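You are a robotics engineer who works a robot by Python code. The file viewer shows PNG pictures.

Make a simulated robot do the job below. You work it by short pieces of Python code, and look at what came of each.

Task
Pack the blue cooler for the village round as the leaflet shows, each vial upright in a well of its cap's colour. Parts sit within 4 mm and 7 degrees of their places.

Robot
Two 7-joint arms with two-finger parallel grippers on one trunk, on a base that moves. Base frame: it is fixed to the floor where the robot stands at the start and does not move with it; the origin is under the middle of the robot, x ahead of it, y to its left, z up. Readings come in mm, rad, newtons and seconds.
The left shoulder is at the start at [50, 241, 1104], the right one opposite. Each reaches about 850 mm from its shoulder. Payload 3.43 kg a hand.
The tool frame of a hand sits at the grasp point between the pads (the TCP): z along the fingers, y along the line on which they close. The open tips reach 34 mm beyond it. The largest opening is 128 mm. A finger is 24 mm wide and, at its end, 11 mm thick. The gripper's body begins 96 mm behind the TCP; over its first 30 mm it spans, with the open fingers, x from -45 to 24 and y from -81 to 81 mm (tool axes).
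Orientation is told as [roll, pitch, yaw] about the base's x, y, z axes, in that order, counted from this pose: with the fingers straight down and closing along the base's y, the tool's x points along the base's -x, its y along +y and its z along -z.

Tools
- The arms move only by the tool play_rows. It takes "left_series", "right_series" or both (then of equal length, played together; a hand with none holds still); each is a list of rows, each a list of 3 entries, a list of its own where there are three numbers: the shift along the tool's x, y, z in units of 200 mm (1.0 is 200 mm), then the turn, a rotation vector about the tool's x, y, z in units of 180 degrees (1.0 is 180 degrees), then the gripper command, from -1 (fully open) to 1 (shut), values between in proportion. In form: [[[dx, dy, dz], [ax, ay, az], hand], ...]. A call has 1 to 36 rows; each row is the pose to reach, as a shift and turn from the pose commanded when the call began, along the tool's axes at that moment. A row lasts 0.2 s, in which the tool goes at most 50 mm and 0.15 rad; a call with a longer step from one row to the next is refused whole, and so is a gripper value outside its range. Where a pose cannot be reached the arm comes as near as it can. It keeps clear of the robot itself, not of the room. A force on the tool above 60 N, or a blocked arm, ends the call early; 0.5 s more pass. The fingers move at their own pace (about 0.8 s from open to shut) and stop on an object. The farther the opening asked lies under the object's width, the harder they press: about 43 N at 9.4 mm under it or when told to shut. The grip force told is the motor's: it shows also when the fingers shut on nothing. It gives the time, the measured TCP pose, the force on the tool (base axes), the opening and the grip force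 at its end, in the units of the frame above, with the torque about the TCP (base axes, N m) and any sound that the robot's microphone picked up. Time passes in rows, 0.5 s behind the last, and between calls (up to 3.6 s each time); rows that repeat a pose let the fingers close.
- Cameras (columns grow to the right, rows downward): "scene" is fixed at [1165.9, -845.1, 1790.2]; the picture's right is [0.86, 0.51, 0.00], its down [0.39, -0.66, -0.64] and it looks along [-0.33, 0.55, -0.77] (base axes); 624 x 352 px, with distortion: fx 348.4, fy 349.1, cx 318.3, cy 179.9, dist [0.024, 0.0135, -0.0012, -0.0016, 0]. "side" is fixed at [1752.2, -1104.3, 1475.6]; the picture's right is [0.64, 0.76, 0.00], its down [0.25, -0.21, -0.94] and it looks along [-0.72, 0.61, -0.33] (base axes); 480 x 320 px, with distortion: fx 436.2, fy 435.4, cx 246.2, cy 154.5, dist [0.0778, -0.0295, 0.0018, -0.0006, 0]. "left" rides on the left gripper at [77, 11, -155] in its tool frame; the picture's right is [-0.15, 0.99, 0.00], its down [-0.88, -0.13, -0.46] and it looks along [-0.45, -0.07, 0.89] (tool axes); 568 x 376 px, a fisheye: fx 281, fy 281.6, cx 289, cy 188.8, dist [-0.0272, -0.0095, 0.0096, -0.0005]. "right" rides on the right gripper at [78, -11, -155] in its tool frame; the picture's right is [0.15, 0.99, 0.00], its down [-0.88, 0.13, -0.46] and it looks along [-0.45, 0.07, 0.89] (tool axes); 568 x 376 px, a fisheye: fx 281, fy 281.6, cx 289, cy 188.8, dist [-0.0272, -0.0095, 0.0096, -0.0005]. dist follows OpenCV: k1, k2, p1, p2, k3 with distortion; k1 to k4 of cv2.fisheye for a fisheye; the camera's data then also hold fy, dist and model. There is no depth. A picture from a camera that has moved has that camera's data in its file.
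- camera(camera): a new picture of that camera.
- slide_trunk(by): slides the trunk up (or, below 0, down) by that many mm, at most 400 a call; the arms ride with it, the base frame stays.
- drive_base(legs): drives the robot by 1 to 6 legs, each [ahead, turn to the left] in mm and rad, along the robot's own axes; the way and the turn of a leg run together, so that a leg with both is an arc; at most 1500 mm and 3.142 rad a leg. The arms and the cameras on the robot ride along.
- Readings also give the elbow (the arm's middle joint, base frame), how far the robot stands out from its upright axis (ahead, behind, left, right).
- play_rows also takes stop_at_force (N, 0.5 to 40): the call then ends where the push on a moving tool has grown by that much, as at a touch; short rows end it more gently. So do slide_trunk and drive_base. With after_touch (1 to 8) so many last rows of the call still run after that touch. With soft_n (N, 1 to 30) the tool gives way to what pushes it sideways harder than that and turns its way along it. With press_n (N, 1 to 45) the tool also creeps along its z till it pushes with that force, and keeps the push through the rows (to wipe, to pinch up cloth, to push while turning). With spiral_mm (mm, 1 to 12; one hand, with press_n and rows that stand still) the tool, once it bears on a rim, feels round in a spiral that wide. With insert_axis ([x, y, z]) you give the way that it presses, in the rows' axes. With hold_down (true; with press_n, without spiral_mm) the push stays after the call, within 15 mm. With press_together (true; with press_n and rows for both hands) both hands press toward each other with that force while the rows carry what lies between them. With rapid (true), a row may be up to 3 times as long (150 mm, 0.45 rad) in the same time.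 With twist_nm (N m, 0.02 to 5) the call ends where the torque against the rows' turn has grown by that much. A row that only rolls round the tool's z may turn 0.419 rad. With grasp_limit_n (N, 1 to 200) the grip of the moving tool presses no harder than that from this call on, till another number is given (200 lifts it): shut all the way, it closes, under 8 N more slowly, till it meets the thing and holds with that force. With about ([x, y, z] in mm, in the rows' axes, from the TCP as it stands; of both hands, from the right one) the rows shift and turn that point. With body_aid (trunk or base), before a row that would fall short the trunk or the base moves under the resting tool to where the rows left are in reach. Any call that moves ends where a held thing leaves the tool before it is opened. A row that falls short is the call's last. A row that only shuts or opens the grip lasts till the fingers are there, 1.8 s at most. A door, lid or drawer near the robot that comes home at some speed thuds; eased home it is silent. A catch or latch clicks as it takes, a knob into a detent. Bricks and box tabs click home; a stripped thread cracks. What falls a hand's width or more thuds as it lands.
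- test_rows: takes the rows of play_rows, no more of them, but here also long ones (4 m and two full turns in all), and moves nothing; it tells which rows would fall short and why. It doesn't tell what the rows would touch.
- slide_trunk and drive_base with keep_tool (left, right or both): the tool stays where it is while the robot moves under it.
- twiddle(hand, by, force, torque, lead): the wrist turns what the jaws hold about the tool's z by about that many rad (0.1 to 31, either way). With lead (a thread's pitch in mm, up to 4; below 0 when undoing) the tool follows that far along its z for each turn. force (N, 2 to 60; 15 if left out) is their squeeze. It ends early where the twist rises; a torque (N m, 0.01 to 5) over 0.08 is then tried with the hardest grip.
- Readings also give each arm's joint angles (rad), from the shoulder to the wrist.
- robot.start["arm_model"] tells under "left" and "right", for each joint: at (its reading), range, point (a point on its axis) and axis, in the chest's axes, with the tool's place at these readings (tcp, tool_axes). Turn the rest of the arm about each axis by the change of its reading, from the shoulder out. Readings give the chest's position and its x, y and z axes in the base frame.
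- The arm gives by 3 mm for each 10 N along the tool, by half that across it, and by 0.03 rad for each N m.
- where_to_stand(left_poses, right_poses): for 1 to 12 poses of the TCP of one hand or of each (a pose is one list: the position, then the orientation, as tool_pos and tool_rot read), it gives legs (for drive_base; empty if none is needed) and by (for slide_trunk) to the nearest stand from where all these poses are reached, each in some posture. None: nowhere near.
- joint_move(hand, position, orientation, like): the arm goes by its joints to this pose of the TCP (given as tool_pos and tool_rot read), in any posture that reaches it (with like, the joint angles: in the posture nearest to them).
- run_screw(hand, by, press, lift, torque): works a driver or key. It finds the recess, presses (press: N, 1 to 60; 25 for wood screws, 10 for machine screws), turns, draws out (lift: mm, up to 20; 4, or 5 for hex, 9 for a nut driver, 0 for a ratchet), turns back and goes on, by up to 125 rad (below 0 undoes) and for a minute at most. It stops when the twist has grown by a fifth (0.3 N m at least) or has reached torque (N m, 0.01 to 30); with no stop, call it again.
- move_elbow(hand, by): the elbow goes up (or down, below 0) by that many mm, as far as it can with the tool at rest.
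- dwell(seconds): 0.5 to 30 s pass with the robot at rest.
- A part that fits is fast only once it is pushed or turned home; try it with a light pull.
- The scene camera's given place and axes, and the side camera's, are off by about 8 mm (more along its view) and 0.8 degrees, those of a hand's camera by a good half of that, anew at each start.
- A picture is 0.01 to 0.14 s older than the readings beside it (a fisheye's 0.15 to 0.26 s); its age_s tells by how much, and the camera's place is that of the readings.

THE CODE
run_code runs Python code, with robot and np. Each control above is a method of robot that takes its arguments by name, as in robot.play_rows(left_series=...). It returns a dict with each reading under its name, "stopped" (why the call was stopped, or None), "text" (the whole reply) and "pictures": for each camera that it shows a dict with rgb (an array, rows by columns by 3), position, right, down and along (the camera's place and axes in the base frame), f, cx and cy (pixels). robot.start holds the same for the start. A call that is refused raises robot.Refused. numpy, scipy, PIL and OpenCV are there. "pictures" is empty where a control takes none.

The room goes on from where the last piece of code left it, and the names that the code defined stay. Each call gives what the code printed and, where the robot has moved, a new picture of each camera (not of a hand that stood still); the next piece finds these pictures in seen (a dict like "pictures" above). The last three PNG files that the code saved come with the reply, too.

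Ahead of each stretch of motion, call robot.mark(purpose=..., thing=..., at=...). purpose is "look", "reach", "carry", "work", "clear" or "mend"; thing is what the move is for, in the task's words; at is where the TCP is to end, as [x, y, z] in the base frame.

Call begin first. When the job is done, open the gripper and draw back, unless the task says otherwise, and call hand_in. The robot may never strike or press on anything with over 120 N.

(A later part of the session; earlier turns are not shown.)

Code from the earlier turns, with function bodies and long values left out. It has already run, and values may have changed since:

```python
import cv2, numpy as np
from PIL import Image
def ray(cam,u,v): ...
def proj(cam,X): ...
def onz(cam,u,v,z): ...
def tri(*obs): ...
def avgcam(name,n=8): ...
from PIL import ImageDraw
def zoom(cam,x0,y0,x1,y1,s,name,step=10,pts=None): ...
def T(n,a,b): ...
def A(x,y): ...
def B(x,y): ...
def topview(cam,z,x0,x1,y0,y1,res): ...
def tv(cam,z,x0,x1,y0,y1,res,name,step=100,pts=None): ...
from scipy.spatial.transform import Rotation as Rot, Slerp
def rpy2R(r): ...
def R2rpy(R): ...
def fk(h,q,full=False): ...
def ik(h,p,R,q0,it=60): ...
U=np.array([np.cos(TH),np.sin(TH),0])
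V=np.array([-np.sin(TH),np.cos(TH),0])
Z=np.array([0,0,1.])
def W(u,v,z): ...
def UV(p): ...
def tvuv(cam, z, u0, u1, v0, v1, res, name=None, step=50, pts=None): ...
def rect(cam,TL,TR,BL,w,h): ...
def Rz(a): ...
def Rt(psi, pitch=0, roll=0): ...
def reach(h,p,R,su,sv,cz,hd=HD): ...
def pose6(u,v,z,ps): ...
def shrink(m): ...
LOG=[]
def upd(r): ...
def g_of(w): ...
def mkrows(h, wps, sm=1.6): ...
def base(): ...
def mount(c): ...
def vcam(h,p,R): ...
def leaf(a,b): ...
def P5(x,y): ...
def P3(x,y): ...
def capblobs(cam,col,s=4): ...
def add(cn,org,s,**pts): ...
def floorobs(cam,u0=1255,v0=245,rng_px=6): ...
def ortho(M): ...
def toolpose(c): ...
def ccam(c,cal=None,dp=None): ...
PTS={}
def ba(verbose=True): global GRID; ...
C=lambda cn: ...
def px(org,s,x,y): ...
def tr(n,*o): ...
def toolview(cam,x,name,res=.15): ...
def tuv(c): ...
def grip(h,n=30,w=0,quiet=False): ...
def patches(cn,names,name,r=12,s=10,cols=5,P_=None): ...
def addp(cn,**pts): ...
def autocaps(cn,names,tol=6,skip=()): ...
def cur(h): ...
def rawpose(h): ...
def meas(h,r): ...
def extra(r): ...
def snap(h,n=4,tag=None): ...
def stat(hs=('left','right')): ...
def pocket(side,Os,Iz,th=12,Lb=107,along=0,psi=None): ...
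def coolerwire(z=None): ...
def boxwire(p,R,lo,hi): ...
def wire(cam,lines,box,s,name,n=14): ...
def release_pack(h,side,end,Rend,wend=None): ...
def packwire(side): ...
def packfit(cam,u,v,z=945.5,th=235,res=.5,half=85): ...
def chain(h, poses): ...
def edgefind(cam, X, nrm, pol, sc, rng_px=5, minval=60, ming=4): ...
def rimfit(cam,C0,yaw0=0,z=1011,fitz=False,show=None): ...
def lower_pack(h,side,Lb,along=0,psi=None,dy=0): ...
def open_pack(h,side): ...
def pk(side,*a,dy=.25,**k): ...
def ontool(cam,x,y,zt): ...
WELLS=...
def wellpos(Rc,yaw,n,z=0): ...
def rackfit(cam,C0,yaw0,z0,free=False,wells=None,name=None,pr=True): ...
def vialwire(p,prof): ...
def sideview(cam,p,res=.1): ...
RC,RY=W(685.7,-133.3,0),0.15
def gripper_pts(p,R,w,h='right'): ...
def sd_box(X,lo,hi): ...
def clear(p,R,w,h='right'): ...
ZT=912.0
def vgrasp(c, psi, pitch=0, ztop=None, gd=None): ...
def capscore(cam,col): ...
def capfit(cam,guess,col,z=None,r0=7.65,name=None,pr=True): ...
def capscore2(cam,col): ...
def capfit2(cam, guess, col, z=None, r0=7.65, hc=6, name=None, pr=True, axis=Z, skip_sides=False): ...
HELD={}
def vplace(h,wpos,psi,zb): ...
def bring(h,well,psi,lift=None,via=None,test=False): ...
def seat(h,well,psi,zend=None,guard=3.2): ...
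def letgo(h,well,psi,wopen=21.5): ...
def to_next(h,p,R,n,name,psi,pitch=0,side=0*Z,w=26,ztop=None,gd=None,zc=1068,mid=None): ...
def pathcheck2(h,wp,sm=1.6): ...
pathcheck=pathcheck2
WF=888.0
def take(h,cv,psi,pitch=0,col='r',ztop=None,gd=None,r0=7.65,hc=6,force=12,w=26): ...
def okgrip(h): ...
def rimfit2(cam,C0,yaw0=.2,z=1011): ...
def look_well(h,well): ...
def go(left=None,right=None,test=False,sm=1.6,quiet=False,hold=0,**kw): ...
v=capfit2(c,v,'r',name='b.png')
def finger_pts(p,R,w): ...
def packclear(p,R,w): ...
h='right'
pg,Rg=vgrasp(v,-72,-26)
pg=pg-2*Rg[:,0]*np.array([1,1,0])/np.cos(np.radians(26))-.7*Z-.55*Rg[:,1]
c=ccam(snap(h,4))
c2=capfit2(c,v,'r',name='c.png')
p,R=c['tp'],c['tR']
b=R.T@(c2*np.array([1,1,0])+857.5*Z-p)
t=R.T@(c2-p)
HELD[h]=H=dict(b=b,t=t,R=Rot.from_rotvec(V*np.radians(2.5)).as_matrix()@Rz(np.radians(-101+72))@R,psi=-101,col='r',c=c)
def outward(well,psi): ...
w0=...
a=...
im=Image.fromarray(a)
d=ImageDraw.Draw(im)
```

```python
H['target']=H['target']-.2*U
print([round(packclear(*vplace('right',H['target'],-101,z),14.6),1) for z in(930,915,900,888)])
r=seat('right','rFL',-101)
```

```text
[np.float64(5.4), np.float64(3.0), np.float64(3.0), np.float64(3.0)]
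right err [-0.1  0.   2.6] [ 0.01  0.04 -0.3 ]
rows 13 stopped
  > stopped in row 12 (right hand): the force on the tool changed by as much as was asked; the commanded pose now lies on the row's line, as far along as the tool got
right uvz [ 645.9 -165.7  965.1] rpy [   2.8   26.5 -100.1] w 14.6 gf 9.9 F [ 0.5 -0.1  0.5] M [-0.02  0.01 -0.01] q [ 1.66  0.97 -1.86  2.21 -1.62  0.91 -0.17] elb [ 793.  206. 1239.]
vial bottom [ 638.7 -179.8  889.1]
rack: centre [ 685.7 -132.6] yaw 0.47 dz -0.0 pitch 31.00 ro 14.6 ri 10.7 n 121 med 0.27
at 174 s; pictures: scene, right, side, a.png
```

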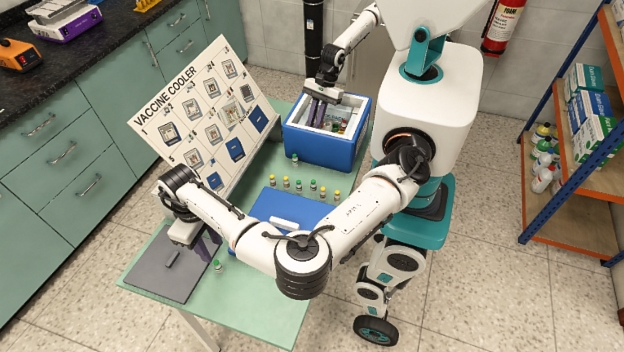

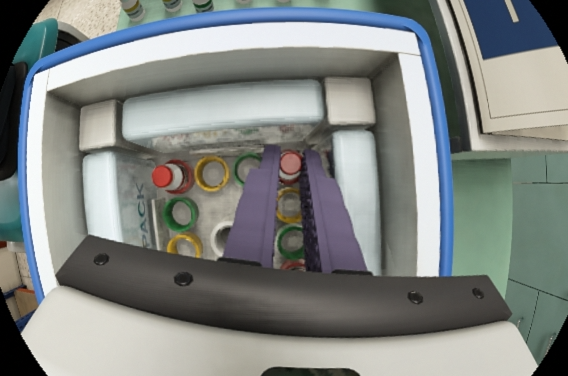

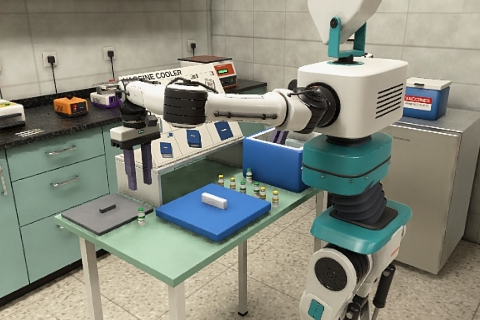

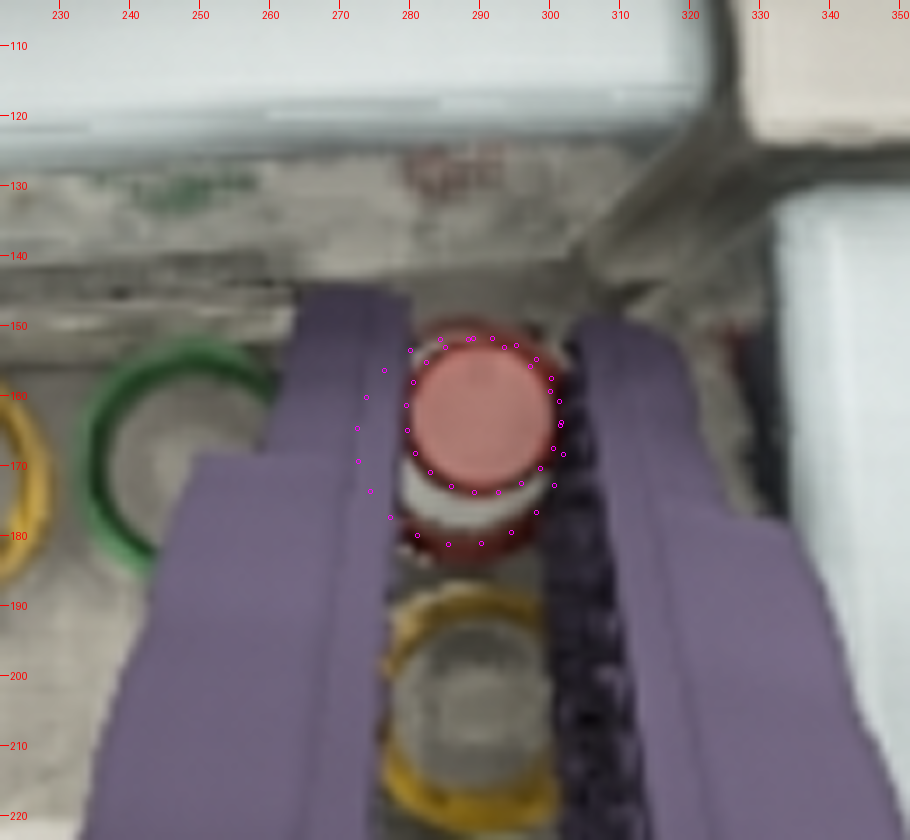

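```python
p,R,n=letgo('right','rFL',-101)
pg,Rg=vgrasp(PTS['g1'],-90)
up=p-4*n+8*V;up[2]=1066;top=pg-8*V;top[2]=1068
wp=[(p+16*Z,R,None,12),(p+48*Z-n+3*V,R,None,30),(up,R,26,44),(top,Rg,26,44),(pg+38*Z-3*V,Rg,26,32)]
m=pathcheck('right',wp);r=go(right=wp,test=True)
if 'every row' in r['text'] and m>6:
    robot.mark(purpose='reach',thing='green vial',at=list(map(float,pg)))
    go(right=wp);c=ccam(snap('right',4));v=capfit(c,PTS['g1'],'g');v=capfit2(c,v,'g',name='b.png')
    zoom(avgcam('scene',3),285,85,365,145,12,'a.png')
```

```text
right uvz [ 647.4 -165.7  965.1] rpy [   2.8   26.5 -100. ] w 21.6 gf 0.0 F [ 0.3 -0.1 -0.5] M [ 0.03  0.   -0.02] q [ 1.66  0.97 -1.86  2.22 -1.63  0.91 -0.16] elb [ 792.  206. 1238.]
clear {'body': (19, 'cooler', 0), 'cam': (98, 'cooler', 0), 'wrist': (64, 'cooler', 0), 'fing': (12, 'cooler', 11)}
test rows 12 every row is in reach
right err [-1.9  0.3  0.5] [ 0.11 -0.06 -0.1 ]
rows 12 done
right uvz [ 613.9 -282.1  975.8] rpy [ -0.   -0.1 -90.1] w 25.7 gf 0.0 F [-0.6  0.3 -0.9] M [-0.02 -0.03  0.  ] q [ 1.78  0.19 -1.86  1.67 -1.38  1.31 -0.15] elb [ 679.   -0. 1284.]
cap [ 613.9 -279.1  912. ] r 7.58 n 48 med 0.29 off guess [-1.   0.2]
cap2 [ 613.9 -277.9  912. ] r 7.53 n 48 med 0.23 off guess [-0.1  1.2]
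at 178 s; pictures: scene, right, side, b.png, a.png
```

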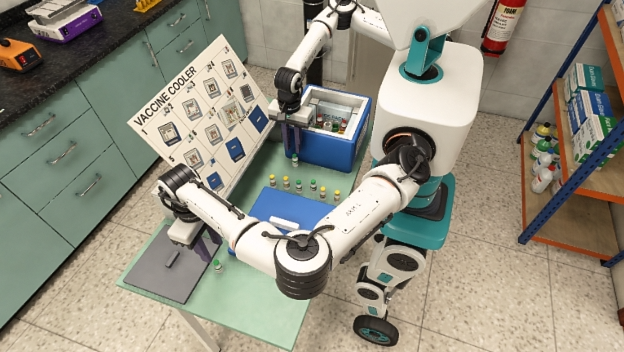

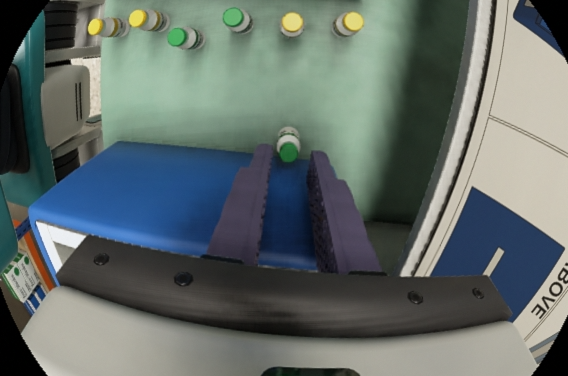

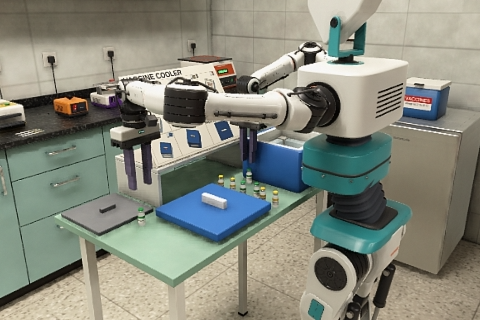

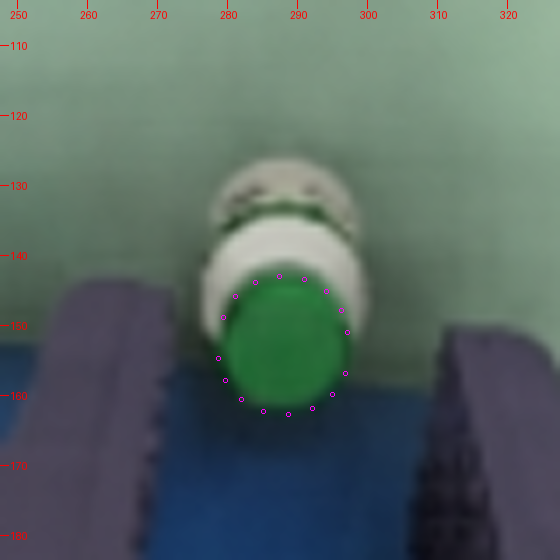

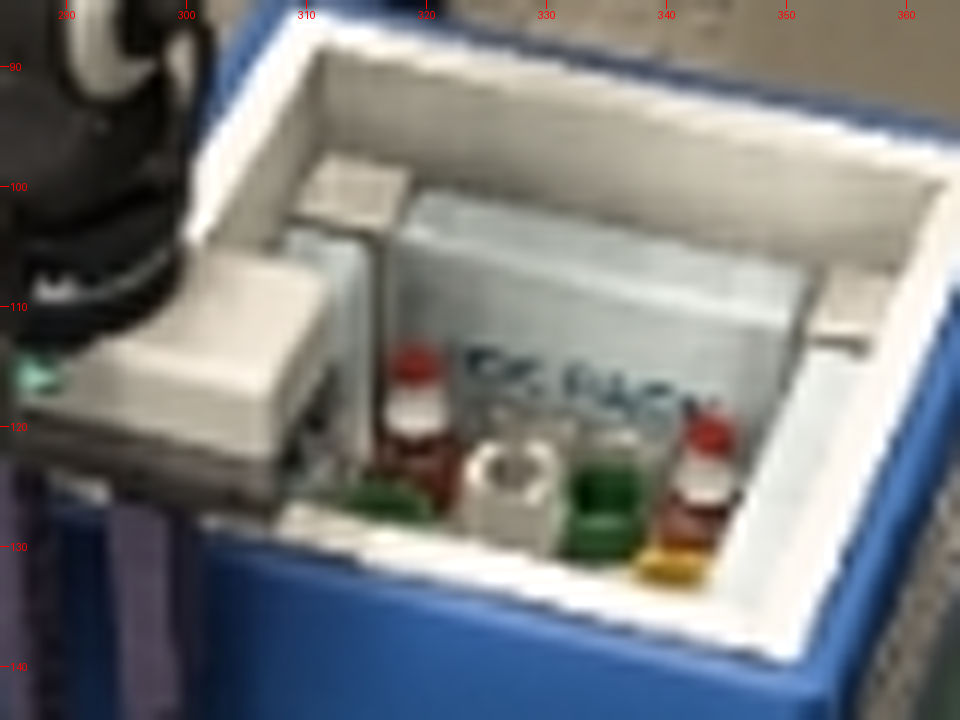

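```python
H=take('right',W(613.9,-278.5,912),-90,col='g')
if okgrip('right') and abs(H['b'][0])<2.5: bring('right','gF',-90,lift=-5*V+10*U)
```

```text
right err [ 1.9 -0.4 -0.7] [ 0.11 -0.06 -0.1 ]
rows 5 done
right uvz [ 614.8 -278.6  937.4] rpy [ -0.  -0. -90.] w 25.7 gf 0.1 F [-0.3 -0.7 -0.8] M [-0.    0.04  0.01] q [ 1.72  0.18 -1.91  1.67 -1.45  1.25 -0.14] elb [6.740e+02 1.000e+00 1.267e+03]
right uvz [ 614.8 -278.6  937.4] rpy [ -0.  -0. -90.] w 14.8 gf 12.0 F [-0.2 -0.4  1.2] M [ 0.06 -0.01  0.01] q [ 1.72  0.18 -1.91  1.67 -1.45  1.25 -0.14] elb [6.740e+02 1.000e+00 1.267e+03]
cap2 [ 613.9 -278.1  912. ] r 7.21 n 48 med 0.24 off guess [-0.   0.4]
in hand: top [-0.5  1.  25.4] bottom [-0.5  1.  79.9]
clear {'body': (28, 'cooler', 0), 'cam': (97, 'cooler', 0), 'wrist': (92, 'cooler', 0), 'fing': (9, 'cooler', 0)}
test rows 13 every row is in reach
right err [ 0.4 -0.1 -0.2] [ 0.08 -0.04 -0.07]
rows 13 done
right uvz [ 641.8 -118.5 1019.8] rpy [ -0.   -0.1 -90.1] w 14.7 gf 12.4 F [-0.7  0.2 -0.1] M [0.01 0.02 0.  ] q [ 1.87  0.75 -1.82  2.06 -1.4   1.44 -0.3 ] elb [ 752.  155. 1291.]
rim2: centre [ 685.8 -133.5] yaw 0.23 dz 1.1 n 145
rack: centre [ 684.9 -131.7] yaw 0.32 dz 0.0 pitch 31.00 ro 14.3 ri 10.7 n 213 med 0.41
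by wells [ 638.3 -116.5] by rim [ 637.9 -118.4]
well [ 638.2 -117.1] vial bottom [ 640.9 -117.9  939.2]
at 184 s; pictures: scene, right, side, c.png, a.png
```

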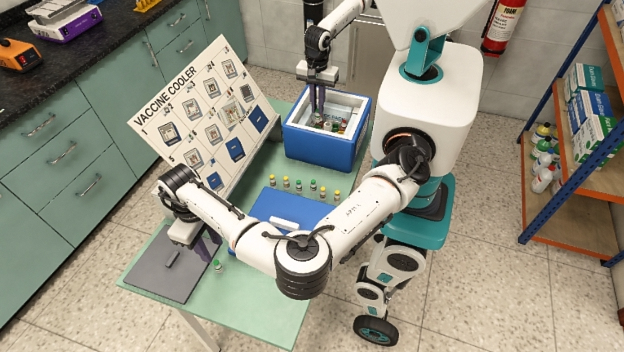

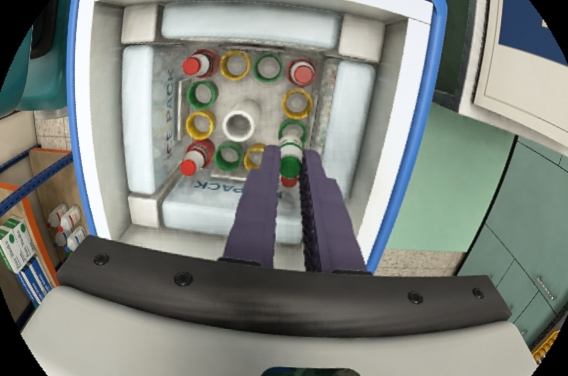

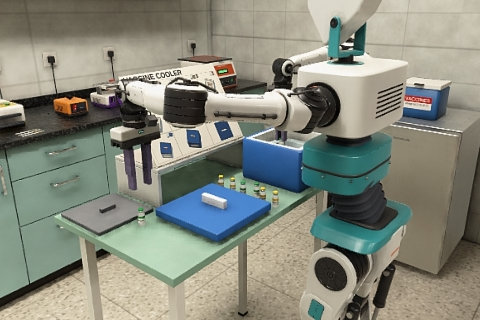

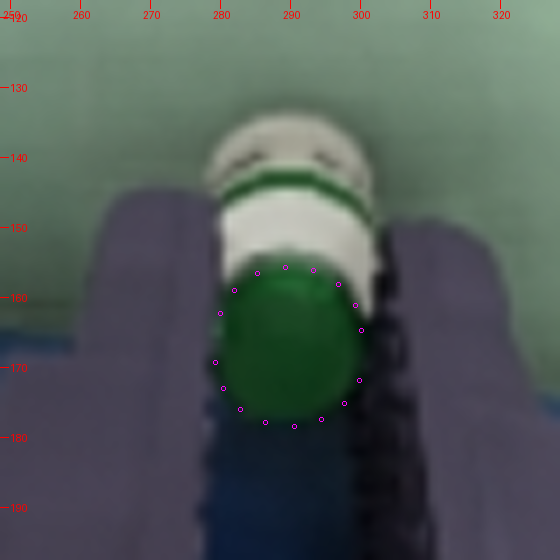

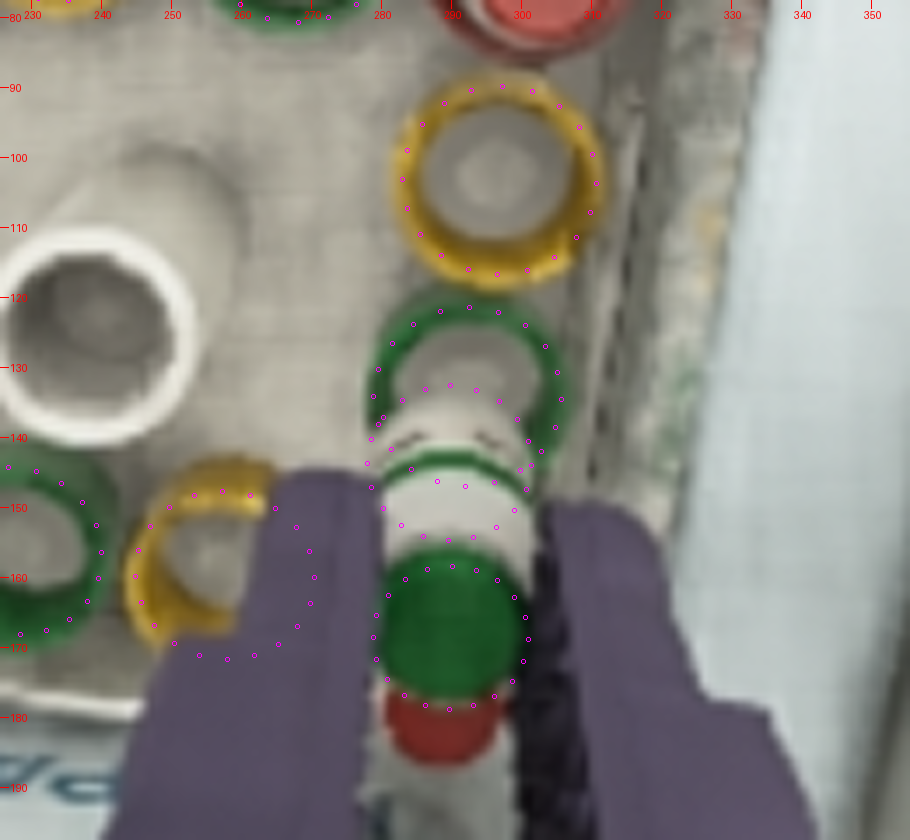

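```python
H['b']=np.array([0.,.8,80.2]);H['target']=W(638.3,-116.7,0)
r=seat('right','gF',-90)
```

```text
right err [ 0.6 -0.8  1.4] [ 0.08 -0.04 -0.07]
rows 13 stopped
  > stopped in row 12 (right hand): the force on the tool changed by as much as was asked; the commanded pose now lies on the row's line, as far along as the tool got
right uvz [ 639.6 -117.5  968.1] rpy [ -0.1  -0.1 -90.1] w 14.7 gf 11.0 F [-0.  -0.1  0.4] M [ 0.01  0.02 -0.02] q [ 1.79  0.74 -1.9   2.05 -1.51  1.34 -0.3 ] elb [ 748.  154. 1274.]
vial bottom [ 638.9 -117.3  887.9]
rack: centre [ 685.7 -132.9] yaw 0.20 dz 0.0 pitch 31.00 ro 14.7 ri 10.7 n 186 med 0.27
at 187 s; pictures: scene, right, side, a.png
```

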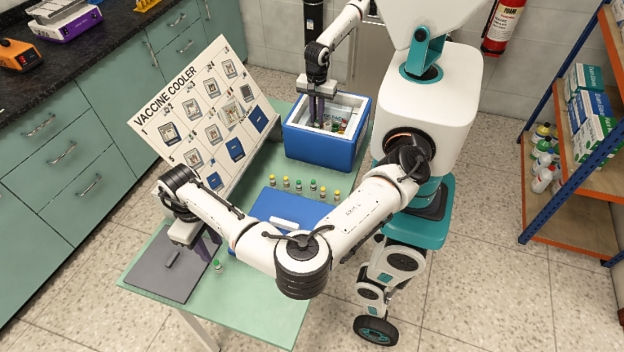

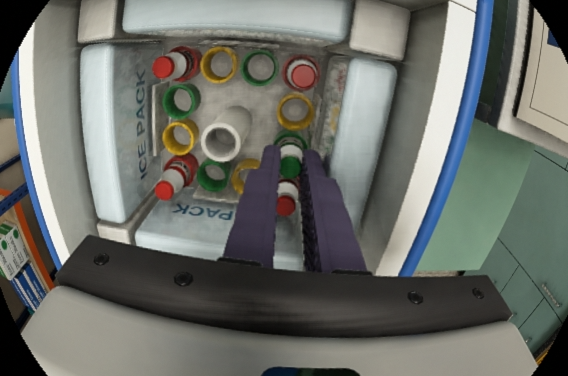

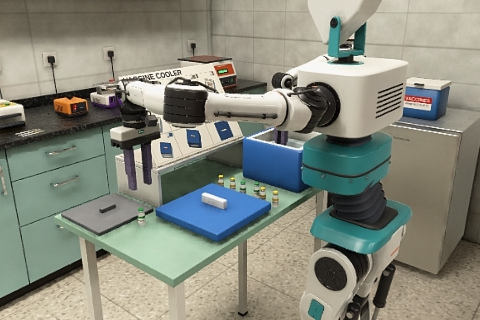

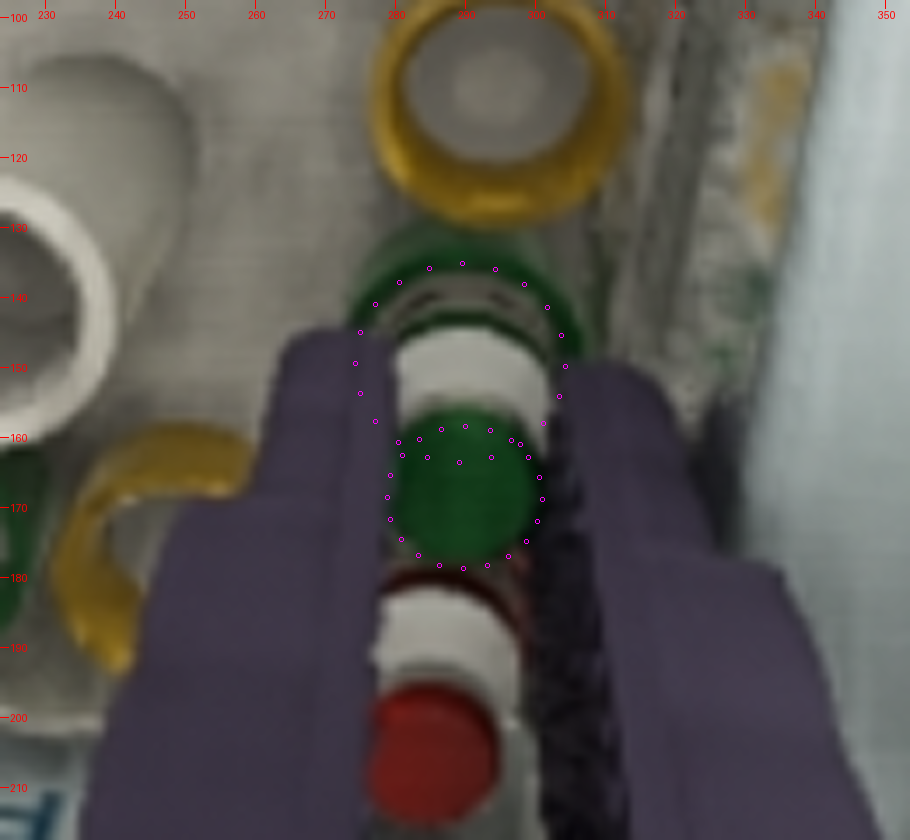

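```python
def blendb(h):
    H=HELD[h]
    if h=='right':H['b']=.5*(H['b']+np.array([.2,.7,80.4]))
def hoverfit(h,name,ztop=None):
    c=ccam(LOG[-1]);zt=ZT if ztop is None else ztop
    a=capfit(c,PTS[name],name[0],zt,pr=False);b=capfit2(c,a,name[0],zt,pr=False);return .35*a+.65*b,np.linalg.norm(a-b)
p,R,n=letgo('right','gF',-90)
v=to_next('right',p,R,n,'g3',-90)
if v is not None:
    v,dd=hoverfit('right','g3')
    if dd<2 and np.linalg.norm((v-PTS['g3'])[:2])<4:
        H=take('right',v,-90,col='g')
        if okgrip('right') and abs(H['b'][0])<2.5: blendb('right');bring('right','gN',-90,lift=30*V)
```

```text
right uvz [ 640.9 -117.1  968.1] rpy [ -0.   -0.1 -90.1] w 21.7 gf 0.0 F [ 0.2 -0.4 -0.5] M [-0.02  0.02  0.  ] q [ 1.79  0.74 -1.9   2.06 -1.51  1.34 -0.29] elb [ 748.  154. 1274.]
clear {'body': (55, 'cooler', 0), 'cam': (94, 'cooler', 0), 'wrist': (119, 'cooler', 0), 'fing': (22, 'cooler', 6)}
test rows 15 every row is in reach
right err [ 0.6 -1.1  0.2] [ 0.11 -0.   -0.22]
rows 15 done
right uvz [ 715.8 -367.2  975.6] rpy [ -0.   -0.1 -90.1] w 25.8 gf 0.1 F [0.5 0.6 0.3] M [ 0.02 -0.01 -0.04] q [ 1.82 -0.08 -1.82  1.76 -1.37  1.27  0.19] elb [ 682.  -83. 1295.]
cap [ 715.1 -367.5  912. ] r 7.25 n 48 med 0.29 off guess [-0.4 -0.9]
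cap2 [ 714.9 -366.5  912. ] r 7.43 n 48 med 0.06 off guess [-0.1  1.1]
right err [-0.4  0.8  0.3] [ 0.11 -0.   -0.22]
rows 5 done
right uvz [ 715.4 -366.7  937.6] rpy [ -0.   -0.  -90.1] w 25.8 gf 0.0 F [-0.3 -0.1  0.3] M [ 0.02 -0.02  0.02] q [ 1.75 -0.1  -1.89  1.74 -1.44  1.21  0.21] elb [ 678.  -84. 1275.]
right uvz [ 715.4 -366.7  937.6] rpy [ -0.   -0.  -90.1] w 14.8 gf 11.2 F [0.4 0.4 0.1] M [ 0.01  0.03 -0.04] q [ 1.75 -0.1  -1.89  1.74 -1.44  1.21  0.21] elb [ 678.  -84. 1275.]
cap2 [ 714.5 -366.2  912. ] r 7.13 n 48 med 0.27 off guess [-0.5  0.7]
in hand: top [-0.5  1.  25.6] bottom [-0.5  1.  80.1]
clear {'body': (69, 'cooler', 0), 'cam': (143, 'cooler', 13), 'wrist': (98, 'cooler', 0), 'fing': (64, 'cooler', 7)}
test rows 14 every row is in reach
right err [-0.5  1.1 -1. ] [0.02 0.   0.08]
rows 14 done
right uvz [ 731.3 -148.3 1019.7] rpy [ -0.  -0. -90.] w 14.8 gf 11.4 F [-1.1  0.7  0.1] M [ 0.01 -0.01  0.  ] q [ 1.88  0.71 -1.76  2.35 -1.4   1.42  0.02] elb [ 744.  150. 1298.]
rim2: centre [ 687. -133.] yaw 0.22 dz 0.1 n 204
rack: centre [ 685.9 -132.9] yaw 0.01 dz 0.0 pitch 31.00 ro 14.2 ri 10.6 n 120 med 0.29
by wells [ 732.4 -148.4] by rim [ 732.1 -148.8]
well [ 732.3 -148.5] vial bottom [ 730.4 -148.1  939.4]
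at 197 s; pictures: scene, right, side, b.png, c.png, a.png
```

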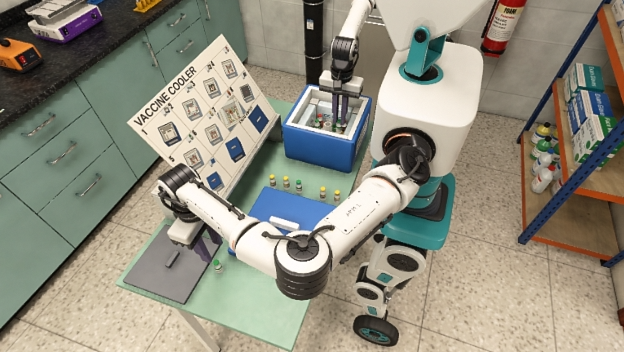

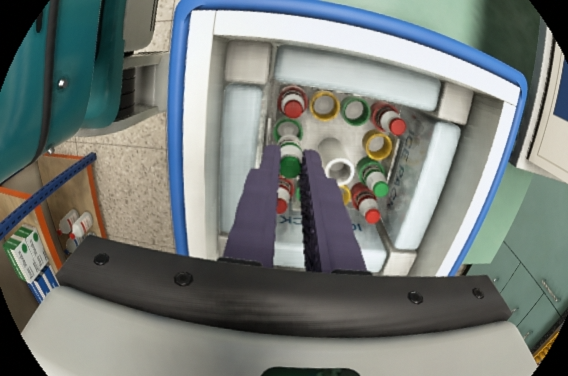

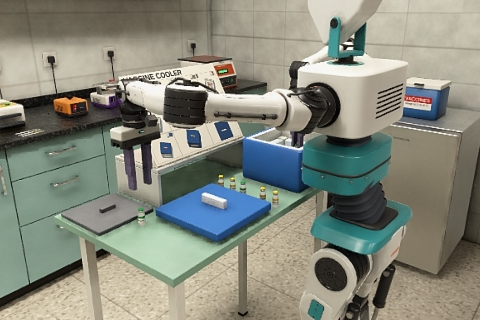

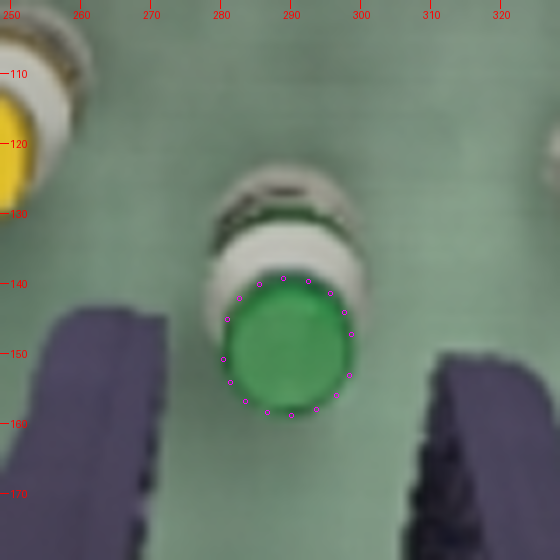

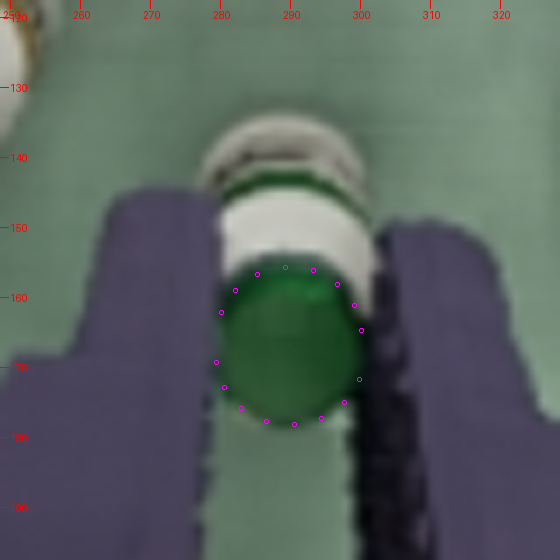

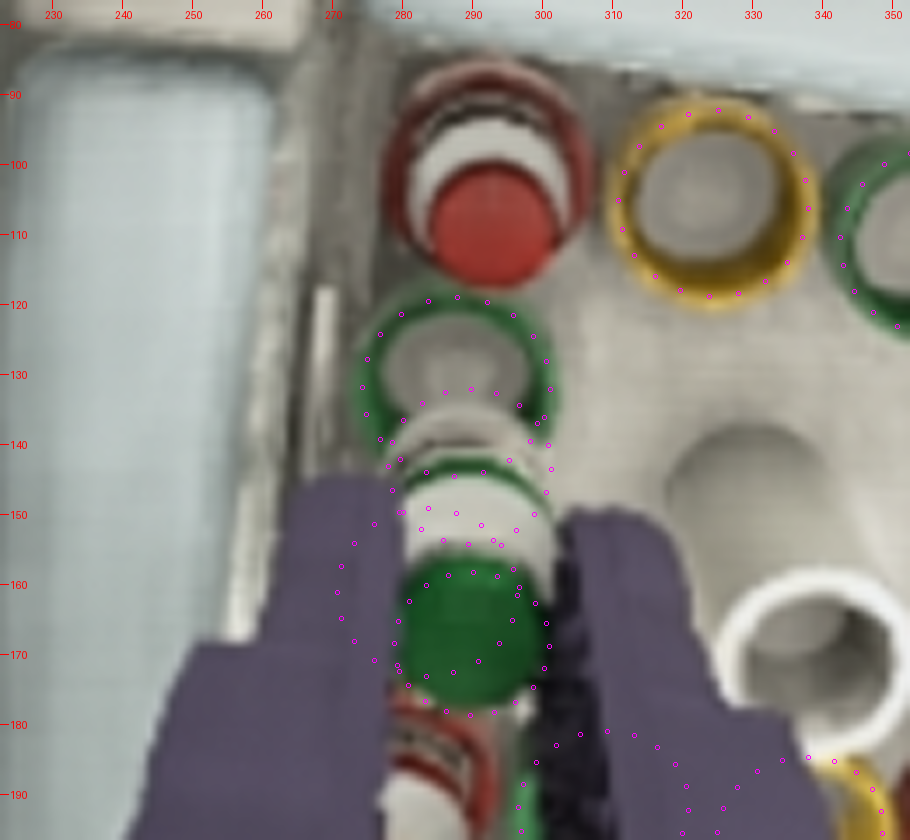

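```python
def seated(h):
    p,R=cur(h);z=(p+R@HELD[h]['b'])[2];return z<WF+2.3
def cycle(h,well,psi,name,psi2,well2,psi3,lift=None,side=0*Z):
    r=seat(h,well,psi)
    if not seated(h):print('NOT SEATED');return
    p,R,n=letgo(h,well,psi)
    v=to_next(h,p,R,n,name,psi2,side=side)
    if v is None:return
    v,dd=hoverfit(h,name)
    if dd>2 or np.linalg.norm((v-PTS[name])[:2])>4:print('CHECK CAP');return
    H=take(h,v,psi2,col=name[0])
    if okgrip(h) and abs(H['b'][0])<2.5: blendb(h);bring(h,well2,psi3,lift=lift)
    else:print('CHECK GRIP')
cycle('right','gN',-90,'g2',-45,'gR',0,lift=40*V)
```

```text
right err [-1.7  0.1  1.3] [ 0.08  0.06 -0.09]
rows 13 stopped
  > stopped in row 12 (right hand): the force on the tool changed by as much as was asked; the commanded pose now lies on the row's line, as far along as the tool got
right uvz [ 731.5 -148.6  968. ] rpy [  0.1  -0.1 -90.2] w 14.8 gf 11.9 F [-0.4 -0.2 -0.3] M [0.02 0.02 0.  ] q [ 1.77  0.69 -1.87  2.35 -1.58  1.34  0.06] elb [ 732.  145. 1272.]
vial bottom [ 730.6 -148.3  887.8]
rack: centre [ 683.2 -132.5] yaw 1.20 dz 0.0 pitch 31.00 ro 14.5 ri 10.8 n 90 med 0.26
right uvz [ 730.8 -148.7  968. ] rpy [  0.   -0.1 -90.1] w 21.6 gf 0.0 F [ 0.5  0.6 -0.3] M [-0.02  0.02 -0.02] q [ 1.77  0.69 -1.87  2.35 -1.58  1.34  0.06] elb [ 735.  144. 1276.]
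clear {'body': (55, 'cooler', 0), 'cam': (94, 'cooler', 0), 'wrist': (119, 'cooler', 0), 'fing': (22, 'cooler', 5)}
test rows 14 every row is in reach
right err [-1.7 -0.5 -0.6] [-0.12 -0.2  -0.13]
rows 14 done
right uvz [ 670.5 -383.6  975.2] rpy [ -0.    0.1 -45.1] w 25.5 gf 0.1 F [ 0.6 -0.6  0.2] M [-0.01  0.    0.01] q [ 1.7  -0.1  -1.75  1.56 -1.44  1.38 -0.73] elb [ 673.  -88. 1261.]
cap [ 671.4 -383.6  912. ] r 6.91 n 48 med 0.25 off guess [-0.1 -0.2]
cap2 [ 670.8 -382.9  912. ] r 7.07 n 48 med 0.04 off guess [-0.5  0.7]
right err [ 0.3 -0.7  1.1] [-0.08 -0.16 -0.24]
rows 5 done
right uvz [ 671.4 -382.9  937.7] rpy [ -0.    0.1 -45.1] w 25.5 gf 0.0 F [-0.3  0.9 -0.1] M [-0.04 -0.   -0.03] q [ 1.64 -0.11 -1.81  1.55 -1.5   1.33 -0.72] elb [ 671.  -91. 1245.]
right uvz [ 671.4 -382.9  937.7] rpy [ -0.    0.1 -45.1] w 14.3 gf 12.4 F [ 1.  -0.8 -0.3] M [ 0.01 -0.03 -0.01] q [ 1.64 -0.11 -1.81  1.55 -1.5   1.33 -0.72] elb [ 671.  -91. 1245.]
cap2 [ 671.  -383.7  912. ] r 6.85 n 48 med 0.23 off guess [-0.  -0.5]
in hand: top [ 0.2  0.9 25.7] bottom [ 0.1  0.9 80.2]
clear {'body': (45, 'cooler', 0), 'cam': (143, 'cooler', 15), 'wrist': (98, 'cooler', 0), 'fing': (64, 'cooler', 7)}
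test rows 16 every row is in reach
right err [ 0.5  0.3 -0.7] [-0.07 -0.23  0.17]
rows 16 done
right uvz [ 701.1  -87.3 1019.9] rpy [0.  0.2 0. ] w 14.3 gf 12.7 F [0.2 0.4 0.1] M [-0.03 -0.01  0.01] q [ 1.63  0.95 -1.53  2.31 -1.48  1.62 -1.79] elb [ 786.  200. 1243.]
rim2: centre [ 687.7 -133.8] yaw 0.07 dz -3.4 n 191
rack: centre [ 686.1 -133.6] yaw 0.13 dz -0.0 pitch 31.00 ro 12.8 ri 10.5 n 109 med 0.26
by wells [701.5 -87. ] by rim [701.8 -87.7]
well [701.6 -87.2] vial bottom [701.5 -88.2 941.4]
at 211 s; pictures: scene, right, side, b.png, c.png, a.png
```

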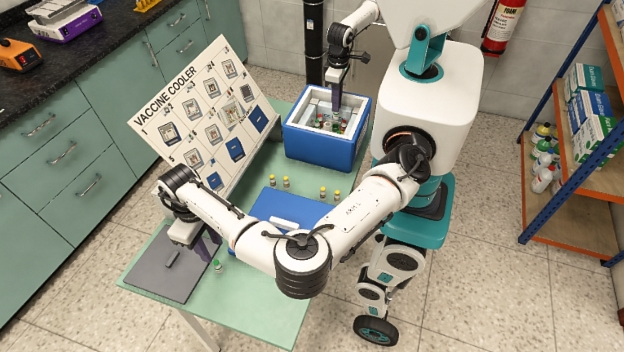

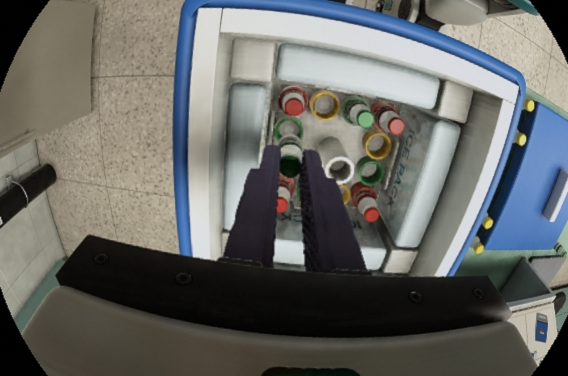

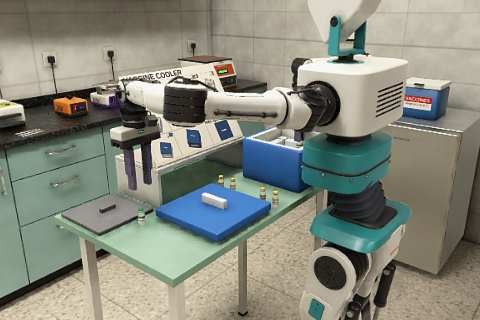

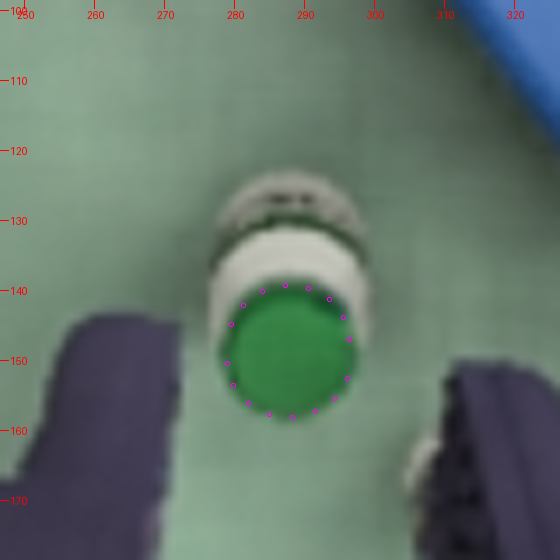

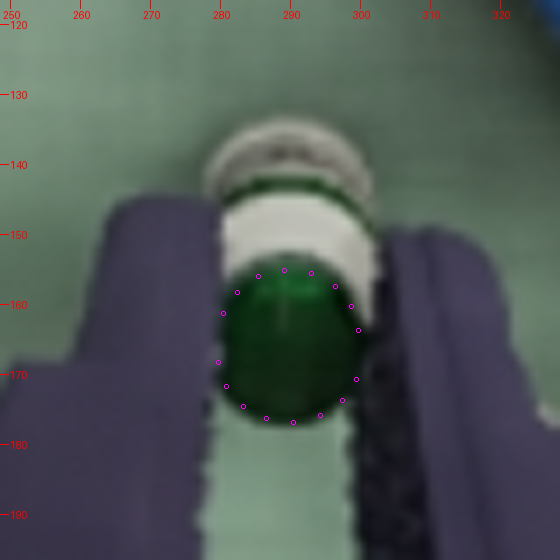

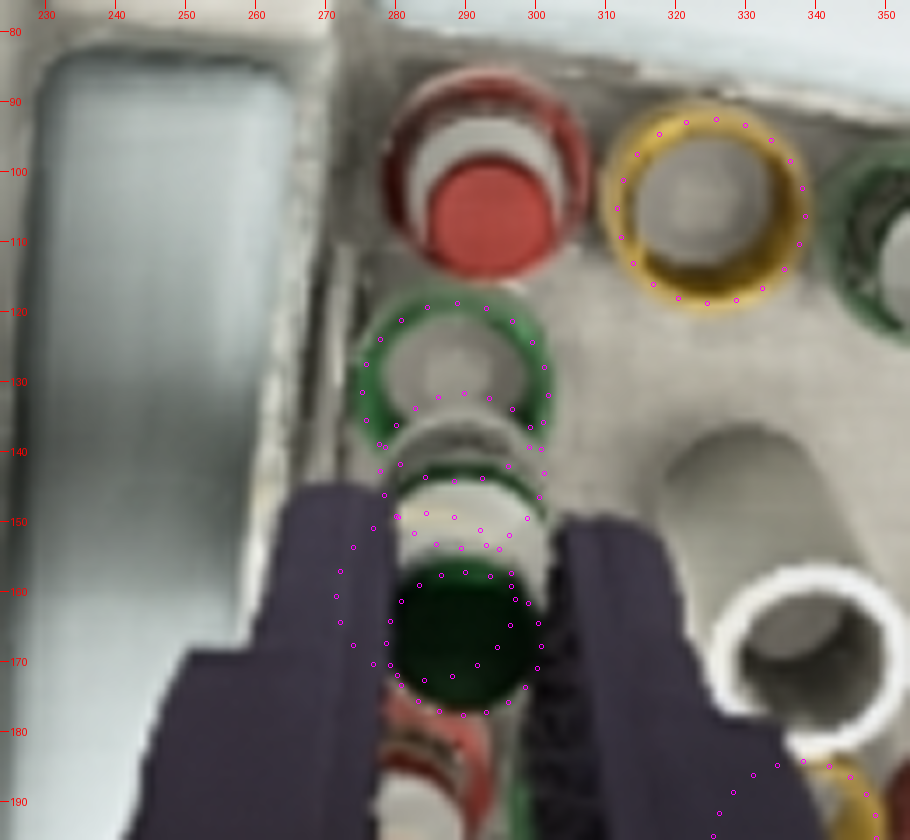

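```python
base();stat()
r=seat('right','gR',0,zend=WF-3)
print(seated('right'))
```

```text
base uv [1028.  -284.2] hd -180.42 chest [1028.2 -283.2 1228.5] out [489.0, 280.0, 592.0, 541.0] trunk [-399.0, 2.0]
left uvz [ 579.4 -722.2 1020. ] rpy [-0.1  0.1  0.1] w 39.7 gf 0.0 F [-0.8 -0.8  0.4] M [ 0.   -0.03  0.04] q [ 2.08  1.24 -2.13  1.65  1.72 -1.49  0.36] elb [ 864. -810. 1277.]
right uvz [ 701.1  -87.3 1021.7] rpy [0.  0.2 0. ] w 14.3 gf 12.7 F [0.2 0.4 0.1] M [-0.03 -0.01  0.01] q [ 1.63  0.95 -1.53  2.31 -1.48  1.62 -1.79] elb [ 786.  200. 1243.]
right err [-0.8 -0.1  4. ] [0.15 0.4  0.11]
rows 13 stopped
  > stopped in row 10 (right hand): the force on the tool changed by as much as was asked; the commanded pose now lies on the row's line, as far along as the tool got
right uvz [700.6 -86.6 969.3] rpy [-0.2 -0.3  0. ] w 14.3 gf 12.8 F [ 0.   0.  -0.2] M [ 0.02 -0.   -0.01] q [ 1.52  0.95 -1.62  2.31 -1.66  1.53 -1.79] elb [ 787.  202. 1219.]
vial bottom [700.2 -87.1 889. ]
rack: centre [ 685.  -133.9] yaw 0.23 dz 0.0 pitch 31.00 ro 15.0 ri 10.5 n 101 med 0.35
True
at 214 s; pictures: scene, right, side, a.png
```

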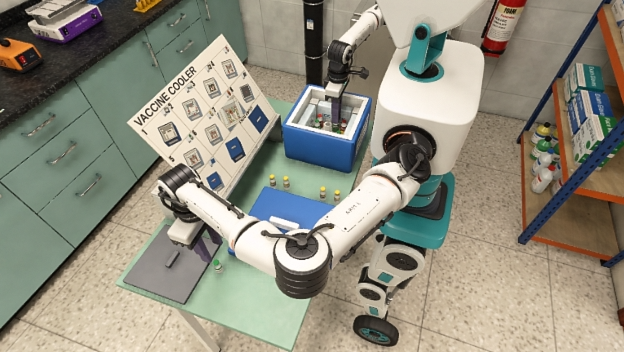

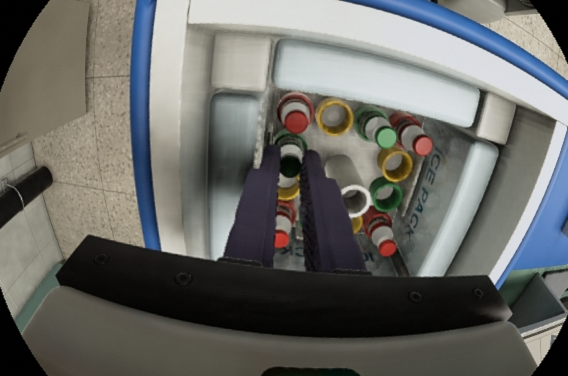

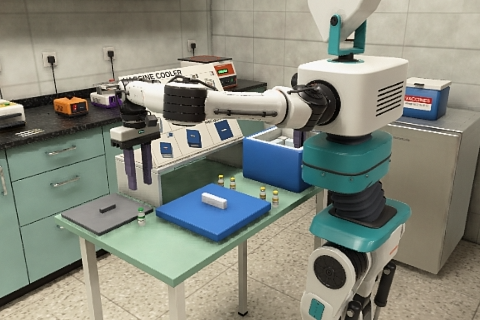

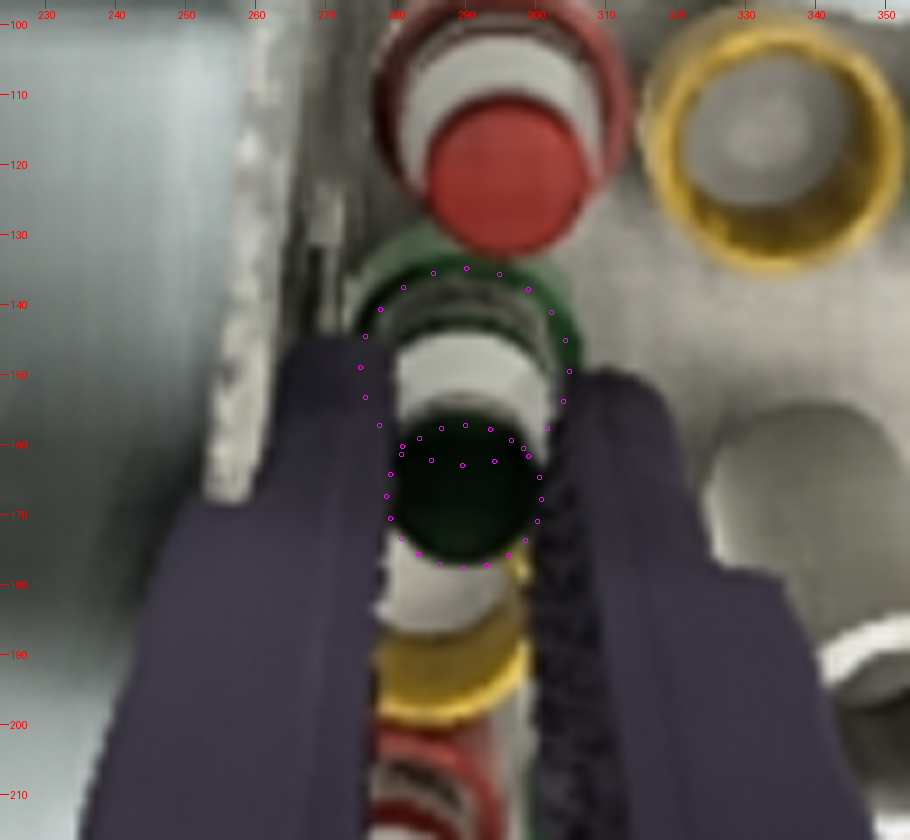

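```python
p,R,n=letgo('right','gR',0)
up=p-3*n;up[2]=1066
wr=[(p+16*Z,R,None,12),(p+48*Z-n,R,None,30),(up,R,26,44),(W(660,45,1072),Rt(0),26,44)]
PTS['g4']=W(565.3,-719.7,911)
pg,Rg=vgrasp(PTS['g4'],0);wl=[(pg+38*Z,Rg,26,15)]
pathcheck('left',wl);r=go(left=wl,right=wr,test=True)
if 'every row' in r['text']:
    robot.mark(purpose='reach',thing='green vial at the left end (right hand draws back)',at=list(map(float,pg)))
    go(left=wl,right=wr);c=ccam(snap('left',5));v=capfit(c,PTS['g4'],'g');v=capfit2(c,v,'g',name='b.png')
```

```text
right uvz [701.  -88.  969.3] rpy [-0.1 -0.1 -0. ] w 21.6 gf 0.0 F [ 0.3  0.  -0.1] M [-0.06 -0.03  0.01] q [ 1.52  0.94 -1.62  2.31 -1.66  1.53 -1.78] elb [ 783.  200. 1224.]
clear {'body': (43, 'leaf', 4), 'cam': (163, 'leaf', 4), 'wrist': (68, 'leaf', 4), 'fing': (68, 'shelf', 3)}
test rows 9 every row is in reach
left err [-0.2 -1.2 -0.5] [-0.11  0.17  0.09]
right err [ 1.4  0.7 -1.3] [ 0.11  0.34 -0.02]
rows 9 done
left uvz [ 565.3 -719.9  975.4] rpy [ 0.  -0.1  0. ] w 26.5 gf 0.0 F [-0.7  0.2  0.1] M [ 0.   -0.03  0.02] q [ 1.96  1.2  -2.14  1.6   1.7  -1.36  0.36] elb [ 848. -805. 1270.]
right uvz [ 660.8   45.4 1071.3] rpy [-0.1 -0.2 -0. ] w 25.5 gf 0.1 F [-0.1 -0.3 -0.2] M [-0.06  0.01  0.  ] q [ 1.69  1.27 -1.44  2.11 -1.42  1.76 -2.3 ] elb [ 873.  248. 1249.]
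cap [ 558.7 -725.4  912. ] r 8.15 n 22 med 0.50 off guess [-6.6 -5.7]
cap2 [ 559.1 -723.1  912. ] r 11.25 n 26 med 0.56 off guess [0.4 2.3]
at 219 s; pictures: scene, right, left, side, b.png
```

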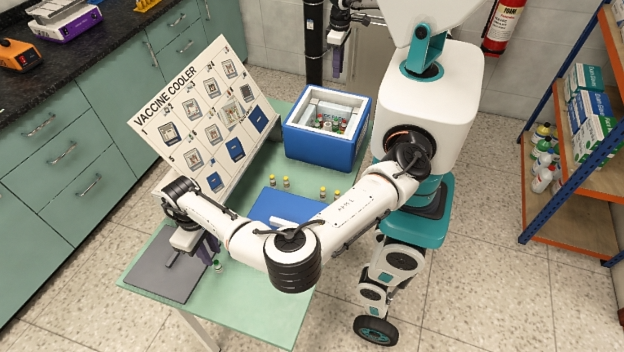

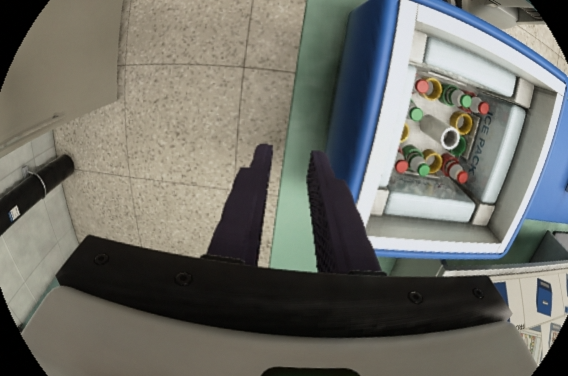

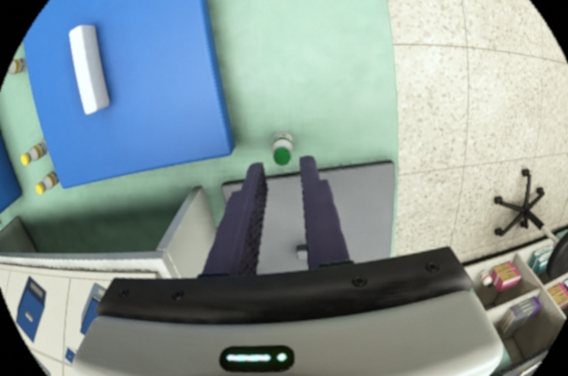

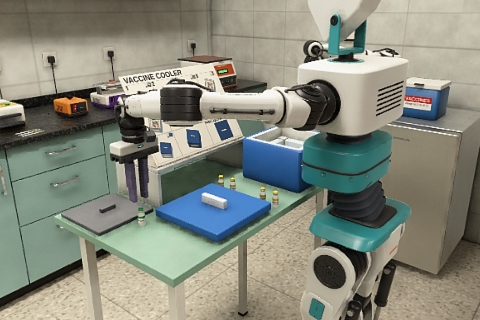

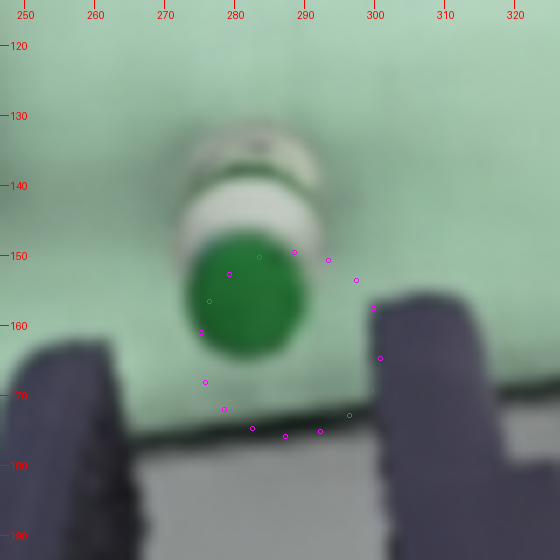

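```python
v=capfit2(c,PTS['g4'],'g',name='b.png')
sv=capscore2
def darkscore(cam,col):return -cam['rgb'][...,0].astype(np.float32)
capscore2=darkscore;v2=capfit2(c,v,'g');capscore2=sv
if np.linalg.norm(v-v2)<1.2 and np.linalg.norm((v-PTS['g4'])[:2])<3:
    H=take('left',(v+v2)/2,0,col='g')
```

```text
cap2 [ 566.4 -718.7  912. ] r 6.41 n 48 med 0.03 off guess [1.1 1. ]
cap2 [ 566.6 -718.6  912. ] r 7.29 n 48 med 0.20 off guess [0.2 0.1]
left err [-1.1 -1.3  0.3] [-0.11  0.17  0.09]
rows 5 done
left uvz [ 566.3 -718.9  937.6] rpy [ 0.  -0.1  0. ] w 26.5 gf 0.1 F [ 0.2 -0.2  0.1] M [-0.01  0.02  0.02] q [ 1.85  1.19 -2.12  1.59  1.67 -1.28  0.37] elb [ 843. -800. 1256.]
left uvz [ 566.3 -718.9  937.6] rpy [ 0.  -0.1  0. ] w 14.6 gf 10.7 F [0.9 0.2 0.4] M [ 0.04  0.   -0.02] q [ 1.85  1.19 -2.12  1.59  1.67 -1.28  0.37] elb [ 843. -800. 1256.]
cap2 [ 566.  -718.9  912. ] r 6.34 n 48 med 0.25 off guess [-0.5 -0.3]
in hand: top [-0.2  0.  25.6] bottom [-0.2  0.  80.1]
at 222 s; pictures: scene, left, side, b.png, c.png
```

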